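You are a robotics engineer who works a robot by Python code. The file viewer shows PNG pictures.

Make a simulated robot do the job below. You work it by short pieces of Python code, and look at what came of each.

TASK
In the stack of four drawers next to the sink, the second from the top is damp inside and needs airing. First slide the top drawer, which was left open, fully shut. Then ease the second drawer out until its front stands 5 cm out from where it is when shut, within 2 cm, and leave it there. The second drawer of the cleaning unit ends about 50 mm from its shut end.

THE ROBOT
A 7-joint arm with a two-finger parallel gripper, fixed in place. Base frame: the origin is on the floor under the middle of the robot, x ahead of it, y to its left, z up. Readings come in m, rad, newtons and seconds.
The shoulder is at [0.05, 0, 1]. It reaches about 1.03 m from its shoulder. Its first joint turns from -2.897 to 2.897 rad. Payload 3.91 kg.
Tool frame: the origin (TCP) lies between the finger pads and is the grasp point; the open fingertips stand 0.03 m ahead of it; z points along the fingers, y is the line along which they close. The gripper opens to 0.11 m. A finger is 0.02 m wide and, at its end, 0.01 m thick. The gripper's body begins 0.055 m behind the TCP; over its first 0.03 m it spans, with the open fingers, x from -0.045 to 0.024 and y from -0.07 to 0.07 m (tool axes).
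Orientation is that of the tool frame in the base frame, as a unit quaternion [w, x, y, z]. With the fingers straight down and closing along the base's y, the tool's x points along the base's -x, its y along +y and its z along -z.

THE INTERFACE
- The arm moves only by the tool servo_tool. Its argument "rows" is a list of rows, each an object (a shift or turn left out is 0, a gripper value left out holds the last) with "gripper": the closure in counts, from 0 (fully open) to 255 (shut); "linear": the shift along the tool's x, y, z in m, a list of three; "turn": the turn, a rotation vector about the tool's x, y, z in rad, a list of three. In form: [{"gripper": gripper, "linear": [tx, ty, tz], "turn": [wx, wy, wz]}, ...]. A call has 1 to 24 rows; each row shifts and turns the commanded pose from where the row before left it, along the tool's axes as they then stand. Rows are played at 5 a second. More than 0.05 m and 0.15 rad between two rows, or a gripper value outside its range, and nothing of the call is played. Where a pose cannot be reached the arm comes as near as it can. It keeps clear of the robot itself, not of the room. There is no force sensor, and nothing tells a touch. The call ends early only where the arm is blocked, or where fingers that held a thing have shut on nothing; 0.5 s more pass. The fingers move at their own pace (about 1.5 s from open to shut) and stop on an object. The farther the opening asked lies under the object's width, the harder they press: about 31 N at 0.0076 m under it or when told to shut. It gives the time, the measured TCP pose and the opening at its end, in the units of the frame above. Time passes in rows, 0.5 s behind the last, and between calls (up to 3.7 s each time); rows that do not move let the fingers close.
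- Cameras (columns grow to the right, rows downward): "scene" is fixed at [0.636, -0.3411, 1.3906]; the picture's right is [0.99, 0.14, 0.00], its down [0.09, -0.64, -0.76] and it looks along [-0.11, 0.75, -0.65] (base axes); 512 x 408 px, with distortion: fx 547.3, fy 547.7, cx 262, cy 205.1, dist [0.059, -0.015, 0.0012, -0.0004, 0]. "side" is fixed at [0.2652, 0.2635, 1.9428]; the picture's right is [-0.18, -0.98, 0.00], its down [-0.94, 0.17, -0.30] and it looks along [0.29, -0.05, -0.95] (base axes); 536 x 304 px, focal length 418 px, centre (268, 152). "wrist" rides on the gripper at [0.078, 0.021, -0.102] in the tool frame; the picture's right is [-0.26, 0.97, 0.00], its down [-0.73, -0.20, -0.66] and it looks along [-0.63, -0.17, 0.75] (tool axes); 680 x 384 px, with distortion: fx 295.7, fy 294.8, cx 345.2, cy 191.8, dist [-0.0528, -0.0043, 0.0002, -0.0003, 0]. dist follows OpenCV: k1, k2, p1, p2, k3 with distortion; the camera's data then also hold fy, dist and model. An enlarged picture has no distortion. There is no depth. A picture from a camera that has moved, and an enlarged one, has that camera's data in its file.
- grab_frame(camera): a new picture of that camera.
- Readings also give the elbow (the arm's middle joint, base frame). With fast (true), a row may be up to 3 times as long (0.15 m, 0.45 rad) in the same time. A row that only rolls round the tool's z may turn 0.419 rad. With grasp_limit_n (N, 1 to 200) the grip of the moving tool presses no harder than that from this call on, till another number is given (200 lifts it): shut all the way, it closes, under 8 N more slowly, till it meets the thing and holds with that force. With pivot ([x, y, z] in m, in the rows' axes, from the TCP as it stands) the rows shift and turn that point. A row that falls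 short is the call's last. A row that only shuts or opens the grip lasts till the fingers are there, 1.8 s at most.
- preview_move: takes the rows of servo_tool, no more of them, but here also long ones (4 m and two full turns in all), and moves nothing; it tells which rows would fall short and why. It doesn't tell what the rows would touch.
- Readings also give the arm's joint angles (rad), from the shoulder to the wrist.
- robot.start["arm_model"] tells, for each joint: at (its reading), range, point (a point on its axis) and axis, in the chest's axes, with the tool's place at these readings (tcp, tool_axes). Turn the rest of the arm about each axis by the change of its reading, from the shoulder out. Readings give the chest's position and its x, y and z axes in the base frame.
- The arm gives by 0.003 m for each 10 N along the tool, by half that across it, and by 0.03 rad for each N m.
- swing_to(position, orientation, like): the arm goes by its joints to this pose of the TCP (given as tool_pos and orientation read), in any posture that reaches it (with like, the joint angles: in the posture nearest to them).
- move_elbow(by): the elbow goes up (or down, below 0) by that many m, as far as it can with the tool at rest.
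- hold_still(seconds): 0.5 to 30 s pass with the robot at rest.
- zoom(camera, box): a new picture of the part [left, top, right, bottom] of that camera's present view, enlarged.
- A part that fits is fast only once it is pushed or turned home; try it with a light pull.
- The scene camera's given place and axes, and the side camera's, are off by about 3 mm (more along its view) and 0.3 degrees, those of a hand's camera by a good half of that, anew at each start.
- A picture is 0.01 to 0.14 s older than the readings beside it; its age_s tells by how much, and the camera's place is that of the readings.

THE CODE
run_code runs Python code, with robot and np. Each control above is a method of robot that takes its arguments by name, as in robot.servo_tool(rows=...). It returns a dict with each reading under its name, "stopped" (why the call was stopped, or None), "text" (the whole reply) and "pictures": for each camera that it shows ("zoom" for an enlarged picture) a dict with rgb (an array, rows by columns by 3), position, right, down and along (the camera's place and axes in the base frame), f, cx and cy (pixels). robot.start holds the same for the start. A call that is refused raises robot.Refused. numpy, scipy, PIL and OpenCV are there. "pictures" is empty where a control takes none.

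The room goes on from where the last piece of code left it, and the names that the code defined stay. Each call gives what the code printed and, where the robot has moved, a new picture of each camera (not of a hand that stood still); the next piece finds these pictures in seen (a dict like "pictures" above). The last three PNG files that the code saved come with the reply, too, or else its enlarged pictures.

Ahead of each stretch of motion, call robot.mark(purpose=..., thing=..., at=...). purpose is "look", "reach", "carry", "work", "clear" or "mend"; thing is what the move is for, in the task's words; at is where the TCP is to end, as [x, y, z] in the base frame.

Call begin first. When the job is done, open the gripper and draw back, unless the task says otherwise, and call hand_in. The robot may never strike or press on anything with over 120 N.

Request:
begin()

```text
The code runs in /workdir/runs/start0.
time: 0.0
tool_pos: [0.3667, 0.3878, 0.985]
orientation: [0.0, 0.0, 1.0, 0.0]
gripper_width: 0.1101
joint angles: [-0.881, 0.278, 0.003, 1.92, -0.002, 0.944, 0.888]
elbow: [0.1454, 0.1189, 1.393]
chest position: [0.0003, 0.0004, 0.9989]
chest axes: [[1.0, -0.0004, 0.0], [0.0004, 1.0, -0.0001], [0.0, 0.0001, 1.0]]
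at 0 s; pictures: scene, wrist, side
```

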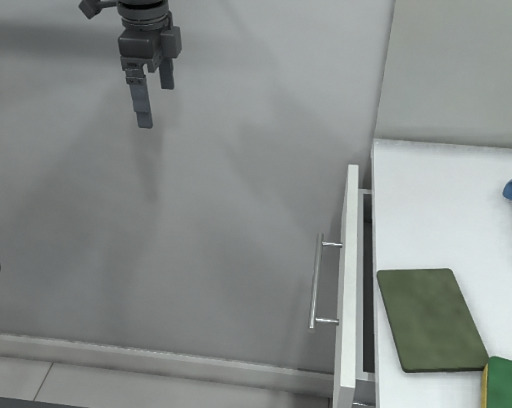

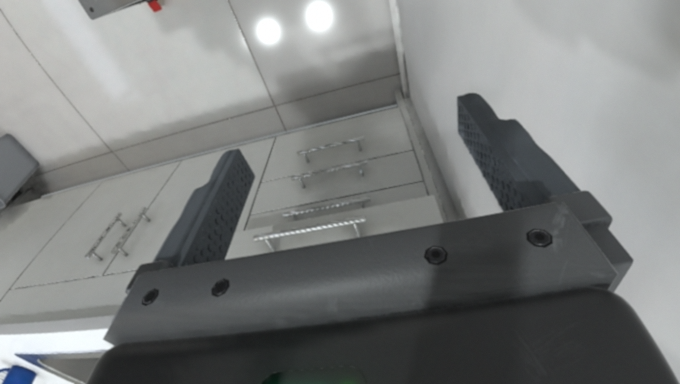

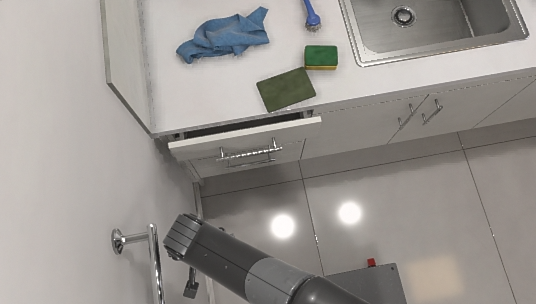

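```python
from PIL import Image
import cv2
print(robot.start.keys())
print(robot.start['arm_model'])
for k,p in robot.start['pictures'].items():
    print(k,{a:b for a,b in p.items() if a!='rgb'})
z1=robot.zoom(camera='side',box=[140,90,340,210])['pictures']['zoom']
z2=robot.zoom(camera='scene',box=[260,130,512,408])['pictures']['zoom']
z3=robot.zoom(camera='wrist',box=[220,90,470,270])['pictures']['zoom']
for z in (z1,z2,z3): print(z['rgb'].shape,{a:b for a,b in z.items() if a!='rgb'})
```

```text
dict_keys(['stopped', 'text', 'time', 'tool_pos', 'orientation', 'gripper_width', 'joint angles', 'elbow', 'chest position', 'chest axes', 'pictures', 'arm_model'])
{'at': [-0.88226, 0.27733, 0.00419, 1.92004, -0.00175, 0.94352, 0.8875], 'range': [[-2.86234, 2.86234], [-1.46608, 2.05949], [-2.56563, 2.56563], [0.03491, 2.56563], [-2.86234, 2.86234], [-2.00713, 2.00713], [-3.00197, 3.00197]], 'point': [[0.05, -0.0001, -0.1798], [0.05, -0.0001, 0.0002], [0.0719, 0.0266, 0.1214], [0.1471, 0.1182, 0.3934], [0.2273, 0.2166, 0.3504], [0.3665, 0.3874, 0.1909], [0.3665, 0.3874, 0.1209]], 'axis': [[0.0, 0.0001, -1.0], [-0.7722, 0.6354, 0.0], [0.174, 0.2114, 0.9618], [-0.7747, 0.6323, 0.0012], [0.5117, 0.628, -0.5863], [-0.7754, 0.6315, -0.0002], [0.0007, 0.0005, -1.0]], 'slides': [False, False, False, False, False, False, False], 'tcp': [0.3666, 0.3875, -0.0141], 'tool_axes': [[-1.0, 0.0002, -0.0007], [0.0002, 1.0, 0.0005], [0.0007, 0.0005, -1.0]]}
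scene {'position': array([ 0.636 , -0.3411,  1.3906]), 'right': array([0.9899, 0.1419, 0.    ]), 'down': array([ 0.092 , -0.6418, -0.7614]), 'along': array([-0.108 ,  0.7537, -0.6483]), 'f': 547.3, 'cx': 262.0, 'cy': 205.1, 'fy': 547.7, 'dist': array([ 0.059 , -0.015 ,  0.0012, -0.0004,  0.    ]), 'model': 'radial', 'age_s': 0.03}
wrist {'position': array([0.2902, 0.4085, 1.086 ]), 'right': array([2.592e-01, 9.658e-01, 9.000e-04]), 'down': array([ 0.73  , -0.1966,  0.6546]), 'along': array([ 0.6324, -0.1689, -0.756 ]), 'f': 295.7, 'cx': 345.2, 'cy': 191.8, 'fy': 294.8, 'dist': array([-0.0528, -0.0043,  0.0002, -0.0003,  0.    ]), 'model': 'radial', 'age_s': 0.05}
side {'position': array([0.2652, 0.2635, 1.9428]), 'right': array([-0.1831, -0.9831,  0.    ]), 'down': array([-0.9379,  0.1747, -0.2998]), 'along': array([ 0.2947, -0.0549, -0.954 ]), 'f': 417.6, 'cx': 268.0, 'cy': 152.0, 'age_s': 0.025}
(304, 536, 3) {'position': array([0.2652, 0.2635, 1.9428]), 'right': array([-0.1831, -0.9831,  0.    ]), 'down': array([-0.9379,  0.1747, -0.2998]), 'along': array([ 0.2947, -0.0549, -0.954 ]), 'f': 1058.0, 'cx': 338.9, 'cy': 157.1, 'age_s': 0.025}
(410, 512, 3) {'position': array([ 0.636 , -0.3411,  1.3906]), 'right': array([0.9899, 0.1419, 0.    ]), 'down': array([ 0.092 , -0.6418, -0.7614]), 'along': array([-0.108 ,  0.7537, -0.6483]), 'f': 812.3, 'cx': 127.5, 'cy': 111.3, 'age_s': 0.03}
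(385, 680, 3) {'position': array([0.2902, 0.4085, 1.086 ]), 'right': array([2.592e-01, 9.658e-01, 9.000e-04]), 'down': array([ 0.73  , -0.1966,  0.6546]), 'along': array([ 0.6324, -0.1689, -0.756 ]), 'f': 620.6, 'cx': 340.2, 'cy': 217.9, 'age_s': 0.05}
at 0 s; pictures: 002_zoom.png, 003_zoom.png, 004_zoom.png
```

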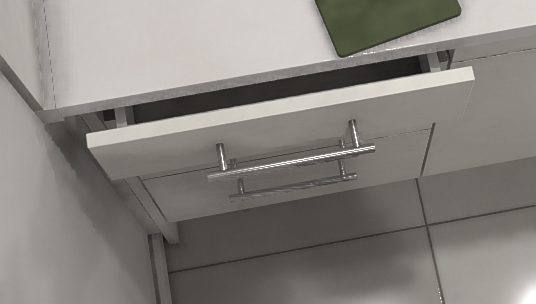

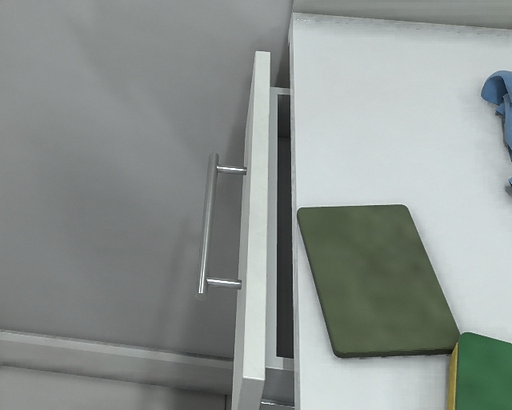

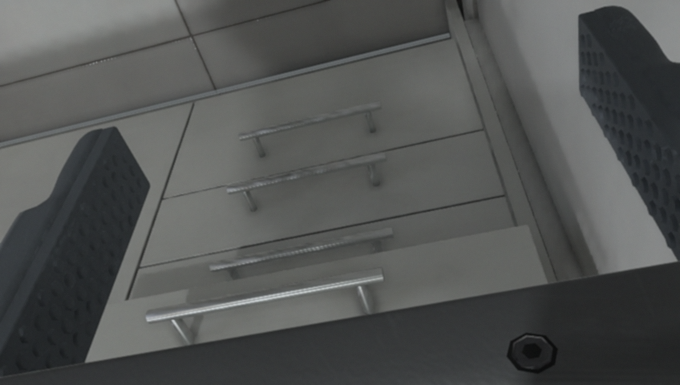

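```python
def ray(p,u,v):
    if 'dist' in p and p.get('dist') is not None:
        K=np.array([[p['f'],0,p['cx']],[0,p.get('fy',p['f']),p['cy']],[0,0,1]])
        x,y=cv2.undistortPoints(np.array([[[u,v]]],float),K,np.array(p['dist'])).ravel()
    else:
        x=(u-p['cx'])/p['f']; y=(v-p['cy'])/p.get('fy',p['f'])
    d=np.array(p['along'])+x*np.array(p['right'])+y*np.array(p['down'])
    return np.array(p['position']),d/np.linalg.norm(d)
def tri(*obs):
    A=np.zeros((3,3));b=np.zeros(3);rs=[ray(*o) for o in obs]
    for o,d in rs:
        M=np.eye(3)-np.outer(d,d);A+=M;b+=M@o
    X=np.linalg.solve(A,b)
    return X.round(4),[round(float(np.linalg.norm(np.cross(X-o,d))),4) for o,d in rs]
def proj(p,X):
    d=np.array(X)-p['position'];c=np.array([d@p['right'],d@p['down'],d@p['along']])
    K=np.array([[p['f'],0,p['cx']],[0,p.get('fy',p['f']),p['cy']],[0,0,1]])
    return cv2.projectPoints(c[None],np.zeros(3),np.zeros(3),K,np.array(p.get('dist',np.zeros(5))))[0].ravel().round(1)
def hit(p,u,v,ax,val):
    o,d=ray(p,u,v);return (o+d*(val-o[ax])/d[ax]).round(4)
def Z(cam,box): return robot.zoom(camera=cam,box=box)['pictures']['zoom']
a=Z('side',[205,128,295,179]); b=Z('scene',[280,225,400,335]); c=Z('wrist',[245,175,385,255])
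print('bar left end',tri((z1,207,178),(z2,213,154),(z3,383,274)))
print('bar right end',tri((z1,375,148),(z2,202,293),(z3,146,316)))
print('post L base',tri((z1,220,145),(z2,246,171)))
print('post R base',tri((z1,352,122),(z2,241,285)))
print('front top L outer',tri((z1,88,148),(z2,255,51)))
print('front top R outer',tri((z1,474,80),(z2,243,378)))
print('front top L inner',tri((z1,87,134),(z2,270,52)))
print('front top R inner',tri((z1,472,67),(z2,265,380)))
```

```text
bar left end (array([0.6381, 0.3505, 0.7453]), [0.0017, 0.0021, 0.0017])
bar right end (array([0.6378, 0.149 , 0.7467]), [0.0015, 0.0009, 0.0018])
post L base (array([0.6767, 0.331 , 0.7402]), [0.0009, 0.0009])
post R base (array([0.6769, 0.1704, 0.7391]), [0.0008, 0.0008])
front top L outer (array([0.6775, 0.4743, 0.8055]), [0.0015, 0.0015])
front top R outer (array([0.6785, 0.0272, 0.8043]), [0.0015, 0.0015])
front top L inner (array([0.6949, 0.4737, 0.806 ]), [0.0008, 0.0008])
front top R inner (array([0.695 , 0.0265, 0.8059]), [0.0006, 0.0006])
at 0 s; pictures: 005_zoom.png, 006_zoom.png, 007_zoom.png
```

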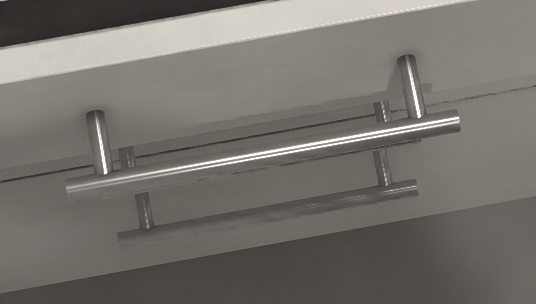

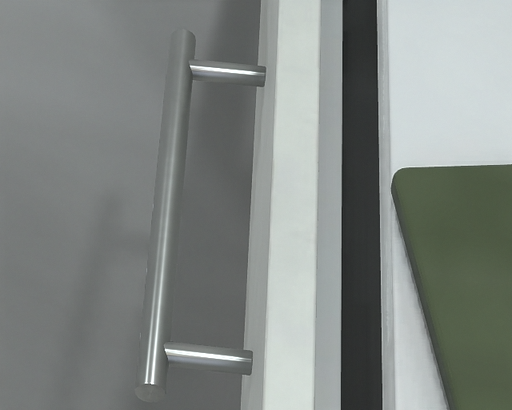

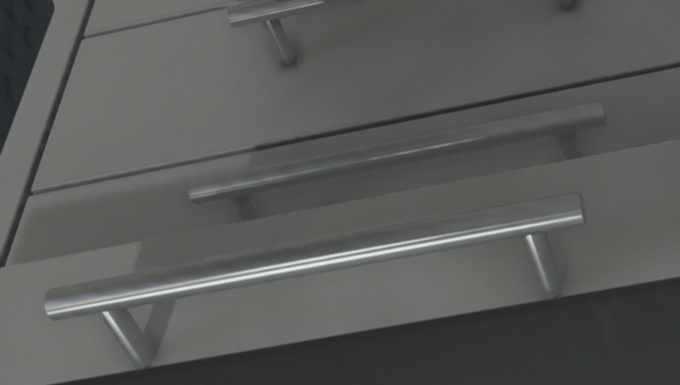

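```python
print('top L',tri((a,66,189),(b,183,37),(c,583,208)))
print('top R',tri((a,460,120),(b,150,392),(c,47,305)))
print('top L',tri((a,66,189),(b,183,37)),tri((a,66,189),(c,583,208)),tri((b,183,37),(c,583,208)))
print('top R',tri((a,460,120),(b,150,392)),tri((a,460,120),(c,47,305)),tri((b,150,392),(c,47,305)))
print('4th L',tri((a,118,241),(z3,381,106)),'R',tri((a,417,188),(z3,239,137)))
from scipy.optimize import least_squares
def barfit(p,uvL,uvR,L=0.2):
    def f(q):
        return np.r_[projf(p,[q[0],q[1]+L/2,q[2]])-uvL,projf(p,[q[0],q[1]-L/2,q[2]])-uvR]
    r=least_squares(f,[0.7,0.25,0.6]);return r.x.round(4),r.fun.round(1)
def projf(p,X):
    d=np.array(X)-p['position'];c=np.array([d@p['right'],d@p['down'],d@p['along']])
    K=np.array([[p['f'],0,p['cx']],[0,p.get('fy',p['f']),p['cy']],[0,0,1]])
    return cv2.projectPoints(c[None],np.zeros(3),np.zeros(3),K,np.array(p.get('dist',np.zeros(5))))[0].ravel()
print(1,barfit(c,[583,208],[47,305]))
print(2,barfit(c,[605,114],[190,195]))
print(3,barfit(z3,[386,157],[227,190]))
print(4,barfit(z3,[381,106],[239,137]))
for x in (0.72,0.73,0.74):
    print(x,[hit(z3,u,v,0,x) for u,v in [(139,267),(504,195),(163,198),(483,129),(193,102),(452,38)]])
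print('counter corner',tri((z1,36,112),(z2,293,14)), )
print('top front bottom L', hit(z3,528,225,0,0.677))
S0=robot.start['pictures']
print('rail',[hit(S0['side'],117,241,1,y) for y in (0.52,0.53,0.55)])
d=Z('side',[60,150,330,304]); e=Z('wrist',[330,0,680,200]); f=Z('side',[280,80,400,170])
```

```text
top L (array([0.6397, 0.3502, 0.7439]), [0.0016, 0.0024, 0.0016])
top R (array([0.6386, 0.1481, 0.7451]), [0.0021, 0.0016, 0.0012])
top L (array([0.6396, 0.3514, 0.741 ]), [0.0015, 0.0015]) (array([0.639 , 0.3509, 0.747 ]), [0.0006, 0.0006]) (array([0.6394, 0.3491, 0.7442]), [0.0019, 0.0019])
top R (array([0.639 , 0.1494, 0.742 ]), [0.0013, 0.0013]) (array([0.6376, 0.1495, 0.748 ]), [0.0012, 0.0012]) (array([0.6384, 0.1467, 0.7454]), [0.0007, 0.0007])
4th L (array([0.717 , 0.351 , 0.3658]), [0.0001, 0.0001]) R (array([0.7172, 0.1502, 0.3614]), [0.0011, 0.0011])
1 (array([0.6338, 0.2511, 0.7513]), array([-0.2, -1.2,  0.2,  1.3]))
2 (array([0.7141, 0.2508, 0.6185]), array([-0.1, -0.3,  0.1,  0.3]))
3 (array([0.7137, 0.2511, 0.4854]), array([-0.2, -0.8,  0.2,  0.8]))
4 (array([0.7152, 0.2508, 0.3661]), array([-0.2, -0.9,  0.2,  1. ]))
0.72 [array([0.72  , 0.0557, 0.5864]), array([0.72  , 0.468 , 0.5886]), array([0.72  , 0.0563, 0.4616]), array([0.72  , 0.4681, 0.4644]), array([0.72  , 0.0512, 0.2172]), array([0.72  , 0.4656, 0.2166])]
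0.73 [array([0.73  , 0.0475, 0.5748]), array([0.73  , 0.4694, 0.577 ]), array([0.73  , 0.0481, 0.447 ]), array([0.73  , 0.4695, 0.45  ]), array([0.73  , 0.0429, 0.197 ]), array([0.73  , 0.4669, 0.1964])]
0.74 [array([0.74  , 0.0393, 0.5632]), array([0.74  , 0.4708, 0.5654]), array([0.74  , 0.0399, 0.4325]), array([0.74  , 0.4709, 0.4355]), array([0.74  , 0.0346, 0.1768]), array([0.74  , 0.4682, 0.1762])]
counter corner (array([0.7203, 0.5216, 0.8322]), [0.0015, 0.0015])
top front bottom L [0.677  0.4736 0.6836]
rail [array([0.3875, 0.52  , 1.1699]), array([0.3922, 0.53  , 1.1398]), array([0.4018, 0.55  , 1.0795])]
at 0 s; pictures: 008_zoom.png, 009_zoom.png, 010_zoom.png
```

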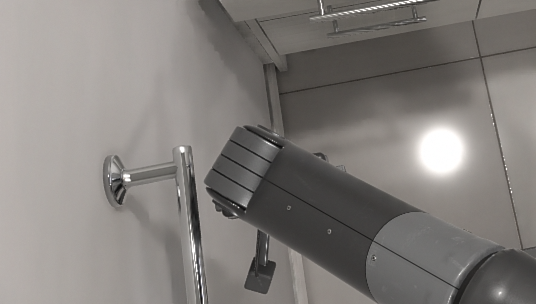

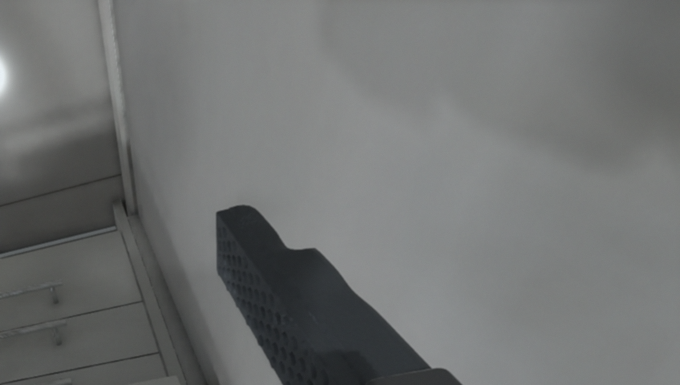

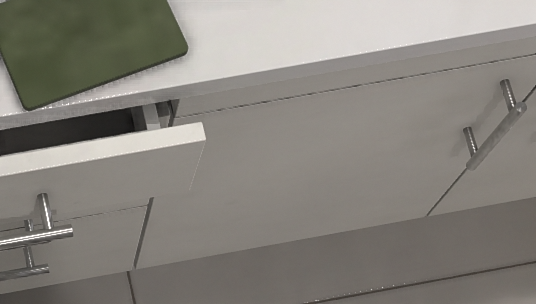

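```python
from scipy.spatial.transform import Rotation as Rot, Slerp
M=robot.start['arm_model'];q0=np.array(M['at']);CH=np.array([0.0003,0.0004,0.9989])
def fk(q):
    R=np.eye(3);t=np.zeros(3);pts=[]
    for i in range(7):
        p=np.array(M['point'][i]);ax=np.array(M['axis'][i]);ax=ax/np.linalg.norm(ax)
        pts.append(R@p+t+CH)
        Ri=Rot.from_rotvec(ax*(q[i]-q0[i])).as_matrix()
        t=t+R@(p-Ri@p);R=R@Ri
    return R@np.array(M['tcp'])+t+CH,R@np.array(M['tool_axes']).T,np.array(pts)
def Rtool(pitch,s=-1,yaw=0):
    z=np.array([np.cos(pitch),0,-np.sin(pitch)]);x=np.array([0,s,0.]);return Rot.from_euler('z',yaw).as_matrix()@np.c_[x,np.cross(z,x),z]
def ik(P,R,qi,w=0.01):
    def f(q):
        p,r,_=fk(q);return np.r_[(p-P)*10,Rot.from_matrix(R.T@r).as_rotvec()*3,w*(q-qi)]
    rg=np.array(M['range']);return least_squares(f,qi,bounds=(rg[:,0],rg[:,1])).x
def q2R(q): return Rot.from_quat([q[1],q[2],q[3],q[0]]).as_matrix()
def R2q(R): x=Rot.from_matrix(R).as_quat();return [x[3],x[0],x[1],x[2]]
def mkrows(P0,R0,poses):
    rows=[]
    for P,R,g in poses:
        r={'linear':(R0.T@(np.array(P)-P0)).tolist(),'turn':Rot.from_matrix(R0.T@R).as_rotvec().tolist()}
        if g is not None:r['gripper']=int(round(g))
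        rows.append(r);P0=np.array(P);R0=R
    return rows
np.set_printoptions(precision=4,suppress=True,linewidth=160)
P0=np.array(robot.start['tool_pos']);R0=q2R(robot.start['orientation'])
for pitch in (10,20):
  for s in (-1,):
    R1=Rtool(np.radians(pitch),s);P1=np.array([0.575,0.25,0.75])
    sl=Slerp([0,1],Rot.from_matrix([R0,R1]));q=q0.copy();poses=[]
    print(pitch,s)
    for t in np.linspace(0,1,17)[1:]:
        P=P0+(P1-P0)*t;R=sl(t).as_matrix();q=ik(P,R,q);poses.append((P,R,130*t))
        pts=fk(q)[2];print(q.round(2),pts[3].round(2),pts[5].round(2))
    print(robot.preview_move(rows=mkrows(P0,R0,poses))['text'])
    qb=ik(P1,R1,np.array([-0.7,0.7,0,2.1,0.5,-1.2,-1.0]));print('alt',qb.round(2))
```

```text
10 -1
[-0.91  0.3  -0.01  1.93 -0.11  0.92  0.88] [0.15 0.13 1.39] [0.37 0.39 1.17]
[-0.93  0.33 -0.04  1.94 -0.23  0.89  0.88] [0.15 0.14 1.38] [0.36 0.4  1.16]
[-0.96  0.35 -0.07  1.96 -0.35  0.86  0.89] [0.16 0.15 1.38] [0.36 0.4  1.14]
[-1.    0.38 -0.1   1.98 -0.48  0.82  0.92] [0.16 0.16 1.37] [0.36 0.4  1.12]
[-1.03  0.42 -0.14  2.01 -0.61  0.78  0.95] [0.16 0.17 1.37] [0.35 0.4  1.09]
[-1.08  0.45 -0.19  2.03 -0.76  0.74  1.  ] [0.16 0.19 1.36] [0.35 0.39 1.07]
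[-1.12  0.49 -0.25  2.06 -0.91  0.7   1.07] [0.16 0.21 1.35] [0.35 0.39 1.04]
[-1.17  0.54 -0.31  2.09 -1.08  0.66  1.16] [0.16 0.23 1.34] [0.34 0.38 1.02]
[-1.21  0.6  -0.37  2.12 -1.27  0.63  1.28] [0.16 0.25 1.32] [0.34 0.37 0.99]
[-1.24  0.67 -0.42  2.14 -1.47  0.63  1.43] [0.16 0.27 1.31] [0.34 0.36 0.96]
[-1.25  0.73 -0.44  2.16 -1.69  0.66  1.57] [0.16 0.29 1.29] [0.34 0.34 0.93]
[-1.24  0.8  -0.45  2.17 -1.88  0.72  1.7 ] [0.17 0.3  1.27] [0.35 0.33 0.9 ]
[-1.22  0.88 -0.46  2.18 -2.04  0.8   1.8 ] [0.19 0.32 1.24] [0.35 0.31 0.87]
[-1.2   0.96 -0.47  2.18 -2.17  0.9   1.87] [0.2  0.33 1.21] [0.36 0.29 0.84]
[-1.18  1.04 -0.49  2.17 -2.28  1.    1.93] [0.21 0.34 1.18] [0.36 0.27 0.81]
[-1.16  1.14 -0.52  2.15 -2.36  1.1   1.96] [0.23 0.36 1.14] [0.37 0.25 0.79]
every row is in reach
alt [-0.82  1.03 -0.16  2.15  0.7  -1.33 -1.44]
20 -1
[-0.9   0.3  -0.01  1.93 -0.1   0.92  0.87] [0.15 0.13 1.39] [0.37 0.39 1.17]
[-0.92  0.33 -0.03  1.94 -0.2   0.89  0.85] [0.16 0.14 1.38] [0.37 0.39 1.16]
[-0.94  0.35 -0.05  1.96 -0.31  0.85  0.84] [0.16 0.15 1.38] [0.37 0.39 1.14]
[-0.96  0.38 -0.08  1.98 -0.43  0.81  0.85] [0.16 0.16 1.38] [0.36 0.39 1.12]
[-0.99  0.41 -0.12  2.   -0.55  0.76  0.86] [0.16 0.17 1.37] [0.36 0.39 1.1 ]
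[-1.03  0.44 -0.16  2.03 -0.68  0.71  0.89] [0.17 0.18 1.36] [0.36 0.39 1.08]
[-1.07  0.47 -0.21  2.06 -0.82  0.66  0.94] [0.17 0.19 1.36] [0.36 0.38 1.05]
[-1.11  0.52 -0.28  2.08 -0.98  0.61  1.02] [0.17 0.21 1.35] [0.36 0.37 1.03]
[-1.16  0.57 -0.35  2.11 -1.16  0.56  1.12] [0.16 0.23 1.33] [0.36 0.36 1.  ]
[-1.21  0.63 -0.41  2.13 -1.37  0.53  1.26] [0.16 0.25 1.32] [0.36 0.35 0.98]
[-1.21  0.69 -0.45  2.15 -1.62  0.53  1.43] [0.17 0.27 1.3 ] [0.36 0.34 0.95]
[-1.19  0.74 -0.44  2.17 -1.86  0.58  1.59] [0.18 0.28 1.28] [0.36 0.32 0.93]
[-1.15  0.8  -0.43  2.18 -2.06  0.67  1.71] [0.2  0.29 1.27] [0.36 0.31 0.9 ]
[-1.12  0.86 -0.42  2.19 -2.22  0.76  1.79] [0.21 0.3  1.24] [0.37 0.29 0.87]
[-1.09  0.93 -0.43  2.18 -2.36  0.86  1.84] [0.23 0.31 1.22] [0.37 0.27 0.85]
[-1.06  1.01 -0.44  2.17 -2.47  0.96  1.87] [0.25 0.32 1.19] [0.38 0.25 0.82]
every row is in reach
alt [-0.8   0.94 -0.16  2.17  0.67 -1.11 -1.48]
at 0 s; pictures: scene, wrist, side
```

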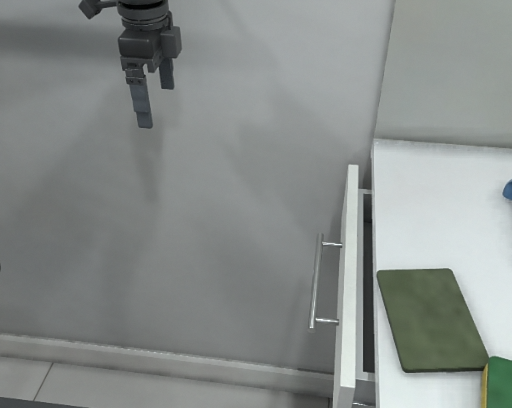

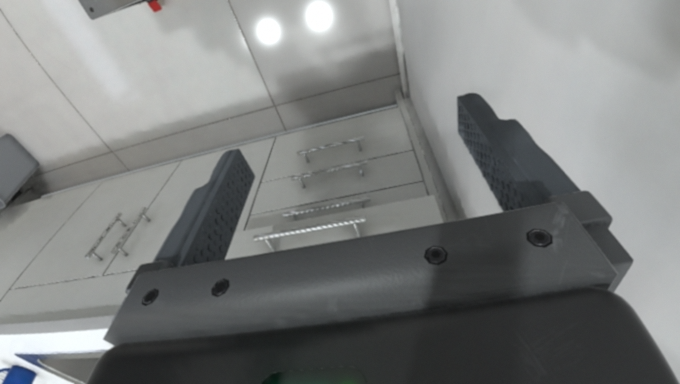

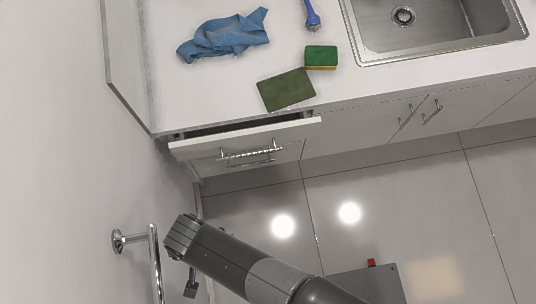

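```python
pitch=np.radians(15);R1=Rtool(pitch,-1);P1=np.array([0.585,0.24,0.752])
L=0.205
W0=P0-L*R0[:,2];W1=P1-L*R1[:,2]
sl=Slerp([0,1],Rot.from_matrix([R0,R1]));q=q0.copy();poses=[]
def ease(n,k=3):
    v=np.array([min(1,(i+1)/(k+1),(n-i)/(k+1)) for i in range(n)]);return np.cumsum(v)/v.sum()
for t in np.clip(ease(20),0,1):
    R=sl(t).as_matrix();P=P0+(P1-P0)*t
    P[1]=P0[1]+(P1[1]-P0[1])*(1-(1-t)**2.5)
    q=ik(P,R,q);poses.append((P,R,130*t))
    pts=fk(q)[2];print(q.round(2),'elb',pts[3].round(2),'wr',pts[5].round(3),'tcp',P.round(3))
rows=mkrows(P0,R0,poses)
print(max(np.linalg.norm(r['linear']) for r in rows),max(np.linalg.norm(r['turn']) for r in rows))
rest=[([0.725,0.24,0.744],R1,None),([0.66,0.24,0.62],R1,None),([0.72,0.24,0.613],R1,None),([0.56,0.24,0.64],R1,None)]
for P,R,_ in rest:
    q=ik(np.array(P),R,q);pts=fk(q)[2];print(q.round(2),'elb',pts[3].round(2),'wr',pts[5].round(3))
print(robot.preview_move(rows=mkrows(P0,R0,poses+rest)))
print('wall foot',hit(S0['side'],200,215,2,0.0),hit(S0['side'],193,185,2,0.08),hit(S0['scene'],150,352,2,0.08),hit(S0['scene'],150,375,2,0.0))
print('rail end',[hit(S0['side'],152,226,2,z) for z in (1.0,1.1,1.15)])
```

```text
[-0.88  0.28 -0.    1.93 -0.03  0.94  0.88] elb [0.15 0.12 1.39] wr [0.367 0.385 1.187] tcp [0.37  0.382 0.982]
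[-0.89  0.28 -0.01  1.95 -0.08  0.92  0.86] elb [0.15 0.12 1.39] wr [0.367 0.381 1.179] tcp [0.376 0.372 0.975]
[-0.89  0.28 -0.03  1.97 -0.15  0.89  0.85] elb [0.15 0.12 1.39] wr [0.367 0.375 1.168] tcp [0.386 0.357 0.964]
[-0.9   0.29 -0.05  2.01 -0.26  0.85  0.84] elb [0.15 0.12 1.39] wr [0.366 0.367 1.151] tcp [0.399 0.339 0.951]
[-0.92  0.31 -0.08  2.05 -0.38  0.8   0.84] elb [0.15 0.13 1.39] wr [0.364 0.359 1.133] tcp [0.412 0.323 0.937]
[-0.94  0.33 -0.11  2.08 -0.51  0.75  0.86] elb [0.16 0.14 1.38] wr [0.362 0.352 1.114] tcp [0.424 0.309 0.923]
[-0.97  0.35 -0.16  2.11 -0.65  0.7   0.9 ] elb [0.16 0.15 1.38] wr [0.361 0.345 1.093] tcp [0.437 0.296 0.91 ]
[-1.01  0.39 -0.21  2.14 -0.8   0.65  0.96] elb [0.16 0.16 1.37] wr [0.359 0.337 1.071] tcp [0.45  0.284 0.896]
[-1.06  0.43 -0.27  2.17 -0.97  0.61  1.04] elb [0.16 0.18 1.37] wr [0.357 0.33  1.049] tcp [0.463 0.275 0.882]
[-1.1   0.48 -0.33  2.19 -1.15  0.57  1.16] elb [0.16 0.2  1.35] wr [0.356 0.323 1.025] tcp [0.476 0.266 0.868]
[-1.14  0.54 -0.39  2.21 -1.37  0.54  1.3 ] elb [0.17 0.22 1.34] wr [0.355 0.315 1.   ] tcp [0.489 0.259 0.855]
[-1.15  0.6  -0.42  2.23 -1.59  0.55  1.46] elb [0.17 0.24 1.33] wr [0.356 0.307 0.975] tcp [0.502 0.253 0.841]
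[-1.14  0.66 -0.42  2.24 -1.81  0.6   1.61] elb [0.18 0.25 1.31] wr [0.357 0.298 0.949] tcp [0.514 0.249 0.827]
[-1.12  0.72 -0.41  2.24 -1.99  0.67  1.72] elb [0.2  0.27 1.29] wr [0.359 0.289 0.923] tcp [0.527 0.245 0.814]
[-1.09  0.79 -0.41  2.23 -2.13  0.75  1.79] elb [0.21 0.28 1.27] wr [0.363 0.279 0.897] tcp [0.54  0.243 0.8  ]
[-1.08  0.86 -0.41  2.22 -2.25  0.84  1.84] elb [0.23 0.29 1.25] wr [0.368 0.268 0.87 ] tcp [0.553 0.241 0.786]
[-1.06  0.94 -0.42  2.2  -2.34  0.93  1.87] elb [0.24 0.31 1.22] wr [0.374 0.258 0.844] tcp [0.566 0.24  0.773]
[-1.06  0.99 -0.44  2.18 -2.41  1.    1.89] elb [0.25 0.32 1.2 ] wr [0.38  0.249 0.824] tcp [0.575 0.24  0.762]
[-1.05  1.03 -0.45  2.17 -2.44  1.04  1.9 ] elb [0.25 0.32 1.18] wr [0.385 0.243 0.811] tcp [0.582 0.24  0.755]
[-1.05  1.05 -0.45  2.16 -2.46  1.06  1.9 ] elb [0.26 0.32 1.18] wr [0.387 0.24  0.805] tcp [0.585 0.24  0.752]
0.026026324708243568 0.11473182421803155
[-0.88  1.15 -0.51  1.81 -2.56  0.85  1.84] elb [0.32 0.29 1.14] wr [0.527 0.24  0.797]
[-0.91  1.39 -0.41  1.78 -2.45  1.03  1.9 ] elb [0.32 0.32 1.04] wr [0.462 0.24  0.673]
[-0.84  1.43 -0.44  1.61 -2.47  0.93  1.86] elb [0.34 0.3  1.02] wr [0.522 0.24  0.666]
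[-1.03  1.31 -0.35  2.04 -2.37  1.17  1.96] elb [0.28 0.35 1.07] wr [0.362 0.24  0.693]
{'stopped': None, 'text': 'every row is in reach', 'every row is in reach': '', 'pictures': {}}
wall foot [0.621  0.5193 0.    ] [0.7481 0.5216 0.08  ] [0.1977 0.5122 0.08  ] [0.1939 0.4905 0.    ]
rail end [array([0.4331, 0.4967, 1.    ]), array([0.4153, 0.472 , 1.1   ]), array([0.4064, 0.4596, 1.15  ])]
at 0 s; pictures: scene, wrist, side
```

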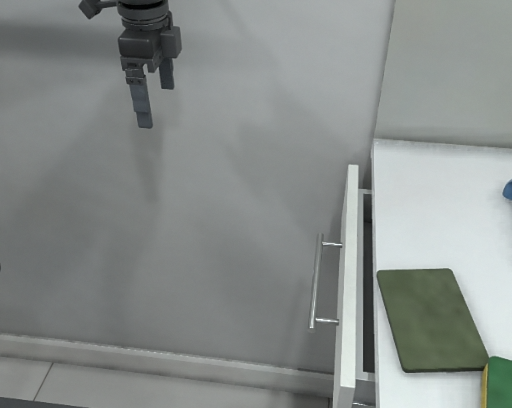

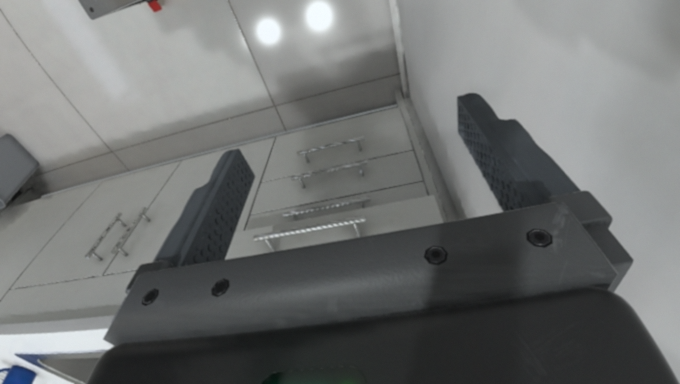

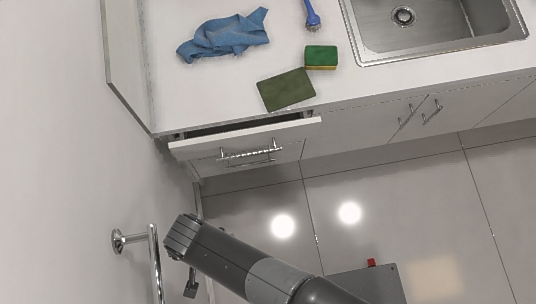

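```python
def ik3(P,R,qi,q3=0):
    def f(q):
        p,r,_=fk(q);return np.r_[(p-P)*10,Rot.from_matrix(R.T@r).as_rotvec()*3,q[2]-q3]
    rg=np.array(M['range']);return least_squares(f,qi,bounds=(rg[:,0],rg[:,1])).x
for s,qi in ((-1,[-0.6,0.9,0,2.1,-2.5,1.2,1.8]),(1,[-0.6,0.9,0,2.1,0.6,-1.2,1.8]),(-1,[-0.6,0.9,0,2.1,0.6,-1.2,-1.4])):
    R=Rtool(pitch,s);qe=ik3(P1,R,np.array(qi));print(s,qe.round(2))
    for t in np.linspace(0,1,9):
        p,r,pts=fk(q0+(qe-q0)*t);u=(P1-P0)/np.linalg.norm(P1-P0)
        print('  tcp',p.round(3),'dev',round(np.linalg.norm(np.cross(p-P0,u)),3),'elb',pts[3].round(2),'wr',pts[5].round(2),'cam',(p+r@[0.1,0.025,-0.11]).round(2))
    q=qe
    for P,_,_ in rest:
        q=ik(np.array(P),R,q);print('   ',q.round(2),fk(q)[2][3].round(2), ik3(np.array(P),R,q).round(2))
```

```text
-1 [-0.62  0.97 -0.    2.16 -2.52  1.3   1.56]
  tcp [0.367 0.388 0.985] dev 0.0 elb [0.15 0.12 1.39] wr [0.37 0.39 1.19] cam [0.27 0.41 1.09]
  tcp [0.407 0.327 0.94 ] dev 0.03 elb [0.17 0.14 1.38] wr [0.38 0.38 1.14] cam [0.29 0.37 1.03]
  tcp [0.447 0.273 0.91 ] dev 0.058 elb [0.2  0.16 1.36] wr [0.4  0.37 1.08] cam [0.32 0.33 0.98]
  tcp [0.488 0.231 0.891] dev 0.082 elb [0.23 0.18 1.34] wr [0.41 0.36 1.03] cam [0.35 0.28 0.93]
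  tcp [0.526 0.205 0.875] dev 0.096 elb [0.25 0.19 1.32] wr [0.41 0.34 0.98] cam [0.38 0.23 0.89]
  tcp [0.56  0.196 0.857] dev 0.096 elb [0.28 0.2  1.29] wr [0.41 0.32 0.93] cam [0.41 0.2  0.86]
  tcp [0.583 0.201 0.831] dev 0.08 elb [0.3  0.21 1.26] wr [0.41 0.29 0.89] cam [0.44 0.17 0.83]
  tcp [0.593 0.217 0.796] dev 0.048 elb [0.33 0.21 1.24] wr [0.4  0.27 0.84] cam [0.46 0.15 0.8 ]
  tcp [0.585 0.24  0.752] dev 0.0 elb [0.35 0.21 1.2 ] wr [0.39 0.24 0.81] cam [0.47 0.14 0.76]
    [-0.52  1.06 -0.06  1.81 -2.61  1.04  1.48] [0.39 0.19 1.17] [-0.47  1.06 -0.    1.81 -2.62  1.06  1.43]
    [-0.56  1.31 -0.03  1.78 -2.59  1.25  1.57] [0.4  0.22 1.07] [-0.53  1.31 -0.    1.78 -2.61  1.26  1.54]
    [-0.52  1.35 -0.06  1.61 -2.62  1.13  1.53] [0.42 0.21 1.05] [-0.47  1.35 -0.    1.61 -2.64  1.15  1.48]
    [-0.63  1.25  0.02  2.04 -2.51  1.44  1.64] [0.38 0.24 1.09] [-0.66  1.25  0.    2.04 -2.5   1.42  1.66]
1 [-0.62  0.97 -0.    2.16  0.62 -1.3   1.56]
  tcp [0.367 0.388 0.985] dev 0.0 elb [0.15 0.12 1.39] wr [0.37 0.39 1.19] cam [0.27 0.41 1.09]
  tcp [0.399 0.415 0.934] dev 0.05 elb [0.17 0.14 1.38] wr [0.38 0.38 1.14] cam [0.3  0.44 1.04]
  tcp [0.435 0.43  0.89 ] dev 0.088 elb [0.2  0.16 1.36] wr [0.4  0.37 1.08] cam [0.33 0.46 0.99]
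  tcp [0.473 0.43  0.851] dev 0.111 elb [0.23 0.18 1.34] wr [0.41 0.36 1.03] cam [0.37 0.47 0.95]
  tcp [0.51  0.416 0.817] dev 0.119 elb [0.25 0.19 1.32] wr [0.41 0.34 0.98] cam [0.4  0.46 0.91]
  tcp [0.544 0.387 0.79 ] dev 0.11 elb [0.28 0.2  1.29] wr [0.41 0.32 0.93] cam [0.44 0.45 0.88]
  tcp [0.569 0.345 0.769] dev 0.085 elb [0.3  0.21 1.26] wr [0.41 0.29 0.89] cam [0.46 0.42 0.85]
  tcp [0.584 0.294 0.757] dev 0.047 elb [0.33 0.21 1.24] wr [0.4  0.27 0.84] cam [0.48 0.38 0.82]
  tcp [0.585 0.24  0.752] dev 0.0 elb [0.35 0.21 1.2 ] wr [0.39 0.24 0.81] cam [0.49 0.34 0.8 ]
    [-0.52  1.06 -0.06  1.81  0.53 -1.04  1.48] [0.39 0.19 1.17] [-0.47  1.06 -0.    1.81  0.52 -1.06  1.43]
    [-0.56  1.31 -0.03  1.78  0.55 -1.25  1.57] [0.4  0.22 1.07] [-0.53  1.31 -0.    1.78  0.53 -1.26  1.54]
    [-0.52  1.35 -0.06  1.61  0.52 -1.13  1.53] [0.42 0.21 1.05] [-0.47  1.35 -0.    1.61  0.5  -1.15  1.48]
    [-0.63  1.25  0.02  2.04  0.63 -1.44  1.64] [0.38 0.24 1.09] [-0.66  1.25  0.    2.04  0.64 -1.42  1.66]
-1 [-0.62  0.97 -0.    2.16  0.62 -1.3  -1.58]
  tcp [0.367 0.388 0.985] dev 0.0 elb [0.15 0.12 1.39] wr [0.37 0.39 1.19] cam [0.27 0.41 1.09]
  tcp [0.399 0.415 0.934] dev 0.05 elb [0.17 0.14 1.38] wr [0.38 0.38 1.14] cam [0.29 0.4  1.04]
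  tcp [0.435 0.43  0.89 ] dev 0.088 elb [0.2  0.16 1.36] wr [0.4  0.37 1.08] cam [0.32 0.38 0.97]
  tcp [0.473 0.43  0.851] dev 0.111 elb [0.23 0.18 1.34] wr [0.41 0.36 1.03] cam [0.35 0.36 0.9 ]
  tcp [0.51  0.416 0.817] dev 0.119 elb [0.25 0.19 1.32] wr [0.41 0.34 0.98] cam [0.39 0.34 0.84]
  tcp [0.544 0.387 0.79 ] dev 0.11 elb [0.28 0.2  1.29] wr [0.41 0.32 0.93] cam [0.42 0.3  0.79]
  tcp [0.569 0.345 0.769] dev 0.085 elb [0.3  0.21 1.26] wr [0.41 0.29 0.89] cam [0.45 0.25 0.76]
  tcp [0.584 0.294 0.757] dev 0.047 elb [0.33 0.21 1.24] wr [0.4  0.27 0.84] cam [0.47 0.19 0.75]
  tcp [0.585 0.24  0.752] dev 0.0 elb [0.35 0.21 1.2 ] wr [0.39 0.24 0.81] cam [0.47 0.14 0.76]
    [-0.52  1.06 -0.06  1.81  0.53 -1.04 -1.67] [0.39 0.19 1.17] [-0.47  1.06 -0.    1.81  0.52 -1.06 -1.71]
    [-0.56  1.31 -0.03  1.78  0.55 -1.25 -1.57] [0.4  0.22 1.07] [-0.53  1.31 -0.    1.78  0.53 -1.26 -1.6 ]
    [-0.52  1.35 -0.06  1.61  0.52 -1.13 -1.61] [0.42 0.21 1.05] [-0.47  1.35 -0.    1.61  0.5  -1.15 -1.66]
    [-0.63  1.25  0.02  2.04  0.63 -1.44 -1.5 ] [0.38 0.24 1.09] [-0.66  1.25  0.    2.04  0.64 -1.42 -1.48]
at 0 s; pictures: none, as the robot has not moved
```

```python
R1=Rtool(0,-1);P1=np.array([0.568,0.25,0.745])
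qe=ik3(P1,R1,np.array([-0.6,0.9,0,2.1,-2.5,1.2,1.8]));print(qe)
poses=[];q=q0.copy();ey=[]
for t in np.clip(ease(21),0,1):
    p,r,_=fk(q0+(qe-q0)*t);lin=P0+(P1-P0)*t
    P=lin+np.array([0.4,0.65,0.5])*(p-lin)
    poses.append((P,r,135*t));q=ik(P,r,q);pts=fk(q)[2];ey.append(pts[3][1])
    print(P.round(3),pts[3].round(2),pts[5].round(3))
poses[-1]=(P1,R1,135)
rows=mkrows(P0,R0,poses)
mx=max(np.linalg.norm(r['turn']) for r in rows);pv=robot.preview_move(rows=rows)['text'];print(mx,pv,max(ey))
if max(ey)<0.32 and mx<0.15 and 'every row' in pv:
    robot.mark(purpose='reach',thing='top drawer',at=P1.tolist())
    r=robot.servo_tool(rows=rows);print(r['text'])
```

```text
[-0.6737  1.1189 -0.      2.1091 -2.4661  1.6383  1.6248]
[0.37  0.383 0.98 ] [0.15 0.12 1.39] [0.368 0.39  1.185]
[0.376 0.372 0.97 ] [0.15 0.13 1.39] [0.372 0.394 1.174]
[0.386 0.356 0.957] [0.16 0.14 1.38] [0.376 0.399 1.157]
[0.398 0.335 0.941] [0.17 0.16 1.37] [0.381 0.406 1.133]
[0.411 0.316 0.927] [0.18 0.18 1.36] [0.384 0.41  1.106]
[0.425 0.297 0.914] [0.18 0.2  1.35] [0.386 0.412 1.079]
[0.438 0.28  0.902] [0.19 0.22 1.34] [0.387 0.413 1.05 ]
[0.452 0.265 0.892] [0.19 0.23 1.32] [0.386 0.411 1.02 ]
[0.465 0.253 0.882] [0.19 0.25 1.31] [0.384 0.407 0.99 ]
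[0.479 0.243 0.872] [0.19 0.27 1.29] [0.382 0.401 0.961]
[0.492 0.236 0.862] [0.19 0.29 1.27] [0.379 0.392 0.932]
[0.505 0.231 0.852] [0.19 0.3  1.25] [0.375 0.381 0.903]
[0.517 0.229 0.841] [0.19 0.32 1.23] [0.371 0.368 0.877]
[0.528 0.228 0.829] [0.19 0.34 1.21] [0.368 0.354 0.851]
[0.539 0.23  0.816] [0.19 0.35 1.19] [0.364 0.337 0.828]
[0.548 0.233 0.802] [0.19 0.36 1.17] [0.362 0.319 0.806]
[0.556 0.237 0.787] [0.2  0.37 1.15] [0.361 0.3   0.787]
[0.562 0.242 0.771] [0.2  0.37 1.13] [0.36  0.281 0.769]
[0.565 0.246 0.758] [0.21 0.37 1.11] [0.361 0.265 0.756]
[0.567 0.249 0.749] [0.21 0.38 1.1 ] [0.362 0.255 0.749]
[0.568 0.25  0.745] [0.21 0.38 1.1 ] [0.363 0.25  0.745]
0.14672077593750038 every row is in reach 0.3762902972487546
at 0 s; pictures: scene, wrist, side
```

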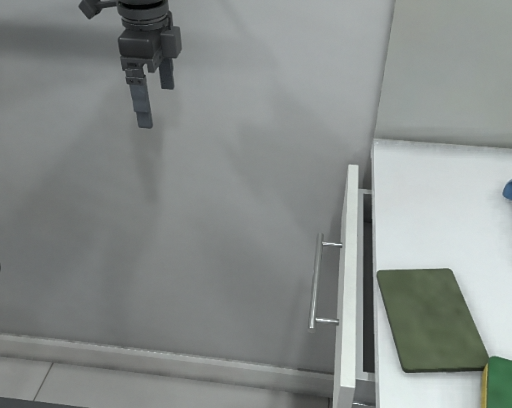

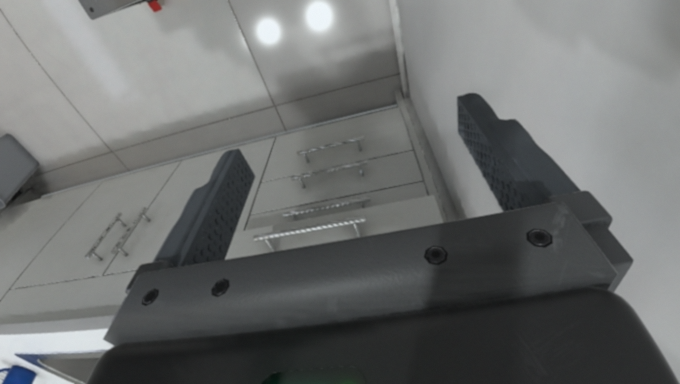

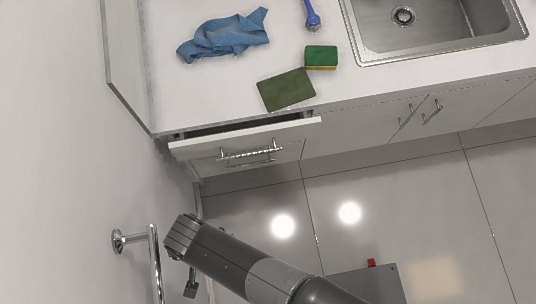

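```python
P1=np.array([0.565,0.25,0.745])
qe=ik3(P1,R1,np.array([-0.6,0.9,0,2.1,-2.5,1.2,1.8]))
box=np.array([[x,y,z] for x in(-0.01,0.01) for y in(-0.066,0.066) for z in (0.03,)]+[[x,y,-0.055] for x in(-0.045,0.024) for y in(-0.07,0.07)]+[[0.11,0.03,-0.11]])
mxx=mxy=0
for t in np.linspace(0,1,41):
    p,r,pts=fk(q0+(qe-q0)*t);B=p+box@r.T;mxx=max(mxx,B[:,0].max());mxy=max(mxy,B[:,1].max())
print(qe,mxx,mxy)
if mxx<0.622 and mxy<0.465:
    robot.mark(purpose='reach',thing='top drawer',at=P1.tolist())
    r=robot.swing_to(position=P1.tolist(),orientation=R2q(R1),like=qe.tolist());print(r['text'])
```

```text
[-0.6784  1.1188 -0.      2.1149 -2.4611  1.6425  1.6288] 0.6081138739477688 0.45787730000000004
time: 3.7
tool_pos: [0.5648, 0.2498, 0.7445]
orientation: [-0.499, 0.498, -0.501, 0.502]
gripper_width: 0.1101
joint angles: [-0.681, 1.122, -0.002, 2.11, -2.454, 1.642, 1.627]
elbow: [0.3557, 0.2498, 1.1457]
chest position: [0.0004, 0.0004, 0.9989]
chest axes: [[1.0, -0.0004, -0.0001], [0.0004, 1.0, -0.0001], [0.0001, 0.0001, 1.0]]
at 4 s; pictures: scene, wrist, side
```

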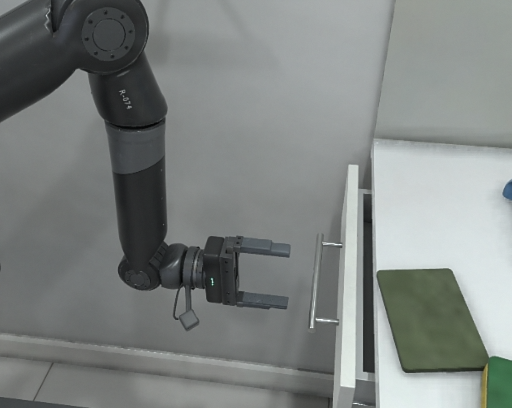

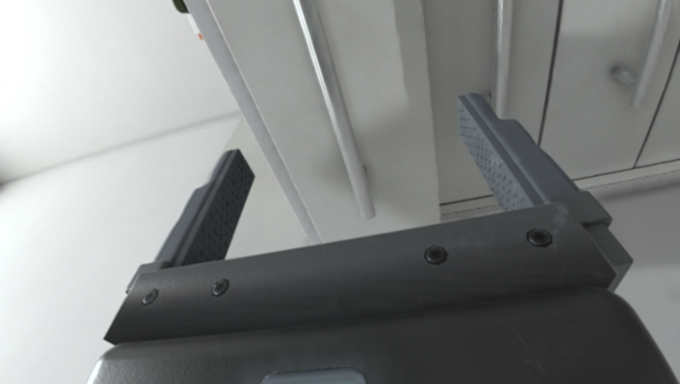

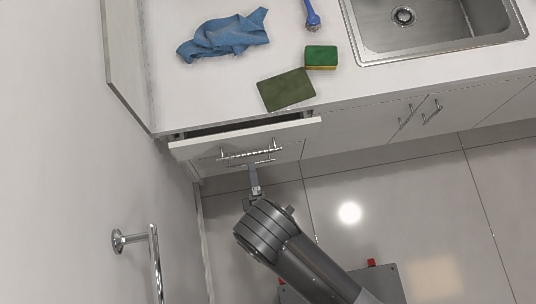

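```python
w1=seen['wrist']
def overlay(p,lines,name,s=2):
    im=cv2.resize(np.ascontiguousarray(p['rgb']),None,fx=s,fy=s,interpolation=cv2.INTER_CUBIC)
    for A,B in lines:
        for t in np.linspace(0,1,11):
            u=projf(p,np.array(A)+(np.array(B)-np.array(A))*t)
            if np.all(np.abs(u)<3000): cv2.circle(im,(int(u[0]*s),int(u[1]*s)),2,(255,0,0),-1)
    Image.fromarray(im).save(name)
bar=lambda x,z:([x,0.15,z],[x,0.35,z])
overlay(w1,[bar(0.639,0.744),bar(0.717,0.613),bar(0.717,0.481)],'o1.png')
print('top end',tri((w1,369,215),(a,66,189),(b,183,37),(c,583,208)))
print('3rd end',tri((w1,637,107),(z3,386,157)))
print('2nd',hit(w1,504,30,0,0.717),hit(w1,502,90,0,0.717),hit(c,605,114,0,0.717),hit(c,190,195,0,0.717))
print('top',hit(w1,312,30,0,0.639),hit(w1,350,160,0,0.639))
for x in (0.75,0.755,0.76): print(x,'gap23',hit(w1,556,30,0,x),hit(w1,542,130,0,x),hit(z3,504,195,0,x),'gap34',hit(w1,636,165,0,x),hit(z3,483,129,0,x))
```

```text
top end (array([0.6387, 0.3494, 0.747 ]), [0.0025, 0.0021, 0.0037, 0.0009])
3rd end (array([0.718 , 0.3509, 0.4793]), [0.001, 0.001])
2nd [0.717  0.252  0.6144] [0.717  0.3033 0.6133] [0.717  0.3505 0.6155] [0.717  0.149  0.6152]
top [0.639  0.2018 0.7497] [0.639  0.2904 0.7511]
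0.75 gap23 [0.75   0.2728 0.5529] [0.75   0.3791 0.5514] [0.75   0.4721 0.5538] gap34 [0.75   0.4619 0.4196] [0.75   0.4723 0.4211]
0.755 gap23 [0.755  0.2746 0.5499] [0.755  0.3827 0.5484] [0.755  0.4728 0.5481] gap34 [0.755  0.4669 0.4144] [0.755  0.473  0.4138]
0.76 gap23 [0.76   0.2763 0.547 ] [0.76   0.3863 0.5455] [0.76   0.4735 0.5423] gap34 [0.76   0.4719 0.4091] [0.76   0.4737 0.4066]
at 4 s; pictures: o1.png
```

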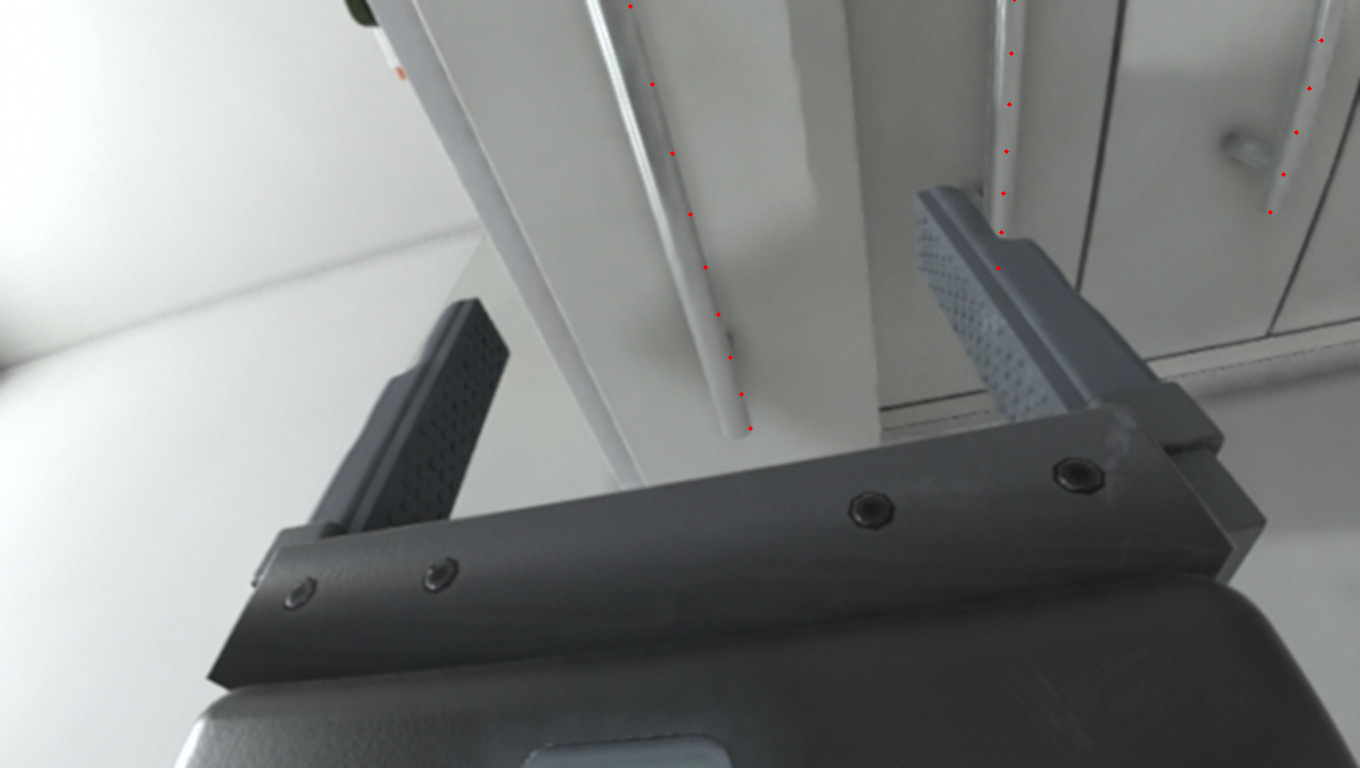

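```python
Pc=P1.copy();Rc=R1.copy()
def go(poses,**kw):
    global Pc,Rc
    r=robot.servo_tool(rows=mkrows(Pc,Rc,poses),**kw);Pc=np.array(poses[-1][0]);Rc=poses[-1][1]
    print(r['text'],'\nstopped',r['stopped'],'cmd',Pc);return r
xs=[0.573,0.586,0.601,0.616,0.629,0.639,0.646,0.653,0.662,0.672,0.682,0.692,0.701,0.709,0.715,0.720,0.723,0.725]
poses=[([x,0.25,min(0.749,0.745+0.001*(i+1))],R1,140) for i,x in enumerate(xs)]
robot.mark(purpose='work',thing='top drawer',at=[0.725,0.25,0.749])
r=go(poses)
```

```text
time: 7.7
tool_pos: [0.7257, 0.2498, 0.7488]
orientation: [-0.5, 0.499, -0.5, 0.501]
gripper_width: 0.0499
joint angles: [-0.565, 1.171, -0.093, 1.74, -2.597, 1.33, 1.524]
elbow: [0.3932, 0.2093, 1.1275]
joints allow a turn about the tool's z of: [1.745, -5.061]
chest position: [0.0004, 0.0004, 0.9989]
chest axes: [[1.0, -0.0004, -0.0001], [0.0004, 1.0, -0.0001], [0.0001, 0.0001, 1.0]] 
stopped None cmd [0.725 0.25  0.749]
at 8 s; pictures: scene, wrist, side
```

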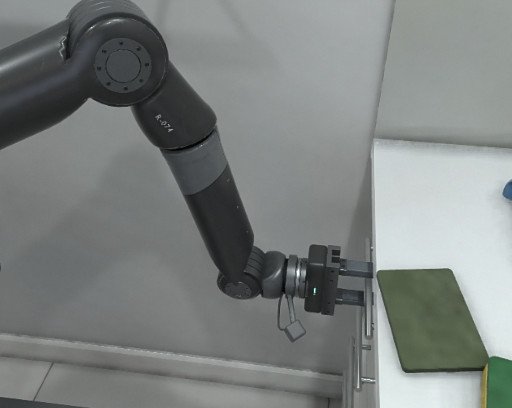

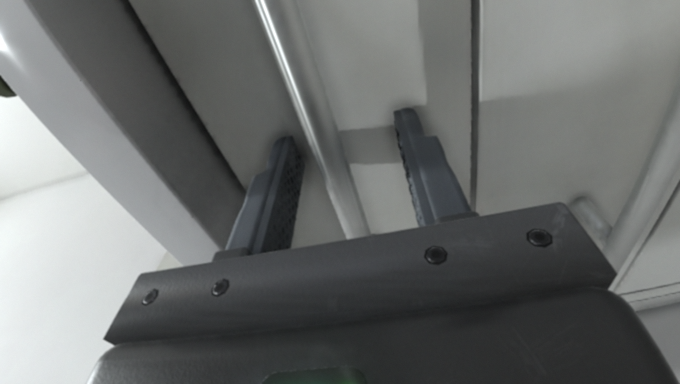

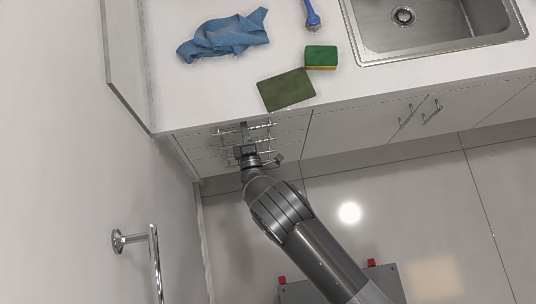

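```python
w2=seen['wrist']
g=Z('scene',[320,225,420,405]);h=Z('side',[200,110,320,178]);i_=Z('wrist',[380,40,620,220])
```

```text
at 8 s; pictures: 022_zoom.png, 023_zoom.png, 024_zoom.png
```

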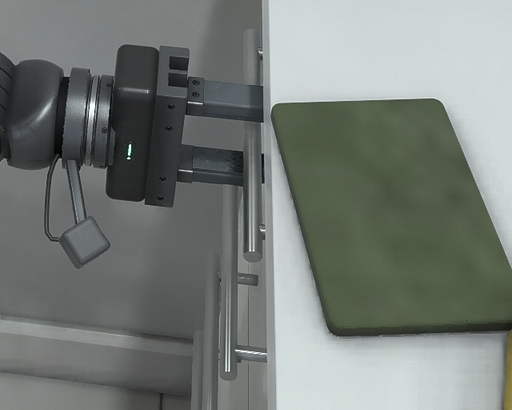

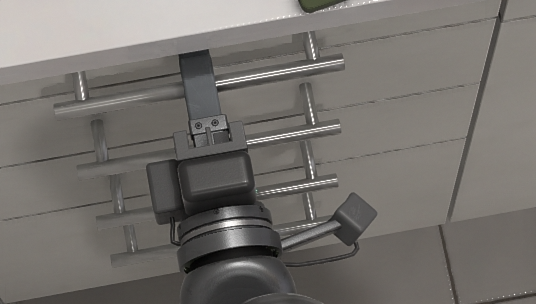

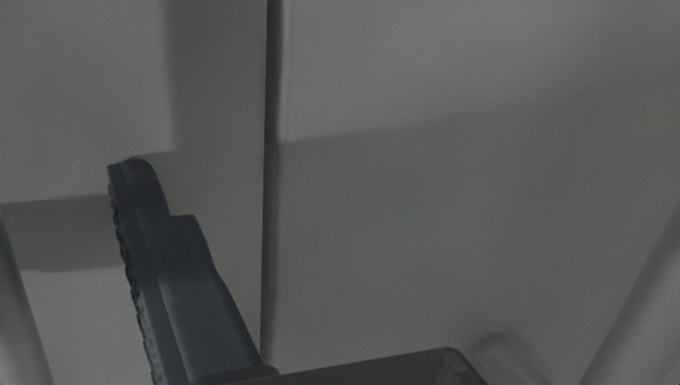

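```python
print('1',tri((g,253,256),(h,344,62)),hit(g,253,256,1,0.149))
print('2',tri((g,229.5,376),(h,341,125)),hit(g,229.5,376,1,0.149))
print('1L',tri((g,250,31),(h,54,111)))
print('3L',tri((g,212,254),(h,95,222)))
print('4L',tri((g,198,331),(h,110,262)))
for k,(uv,z) in enumerate([((344,62),0.749),((341,125),0.615),((338,180),0.481)]): print(k+1,hit(h,*uv,2,z))
```

```text
1 (array([0.7199, 0.1501, 0.7408]), [0.0009, 0.0009]) [0.7189 0.149  0.7416]
2 (array([0.7209, 0.1492, 0.6055]), [0.0012, 0.0012]) [0.7198 0.149  0.6049]
1L (array([0.7191, 0.3516, 0.7431]), [0.0018, 0.0018])
3L (array([0.72  , 0.3522, 0.4702]), [0.0024, 0.0024])
4L (array([0.719 , 0.3521, 0.3501]), [0.0019, 0.0019])
1 [0.7177 0.1511 0.749 ]
2 [0.7189 0.1504 0.615 ]
3 [0.7181 0.1504 0.481 ]
at 8 s; pictures: none, as the robot has not moved
```

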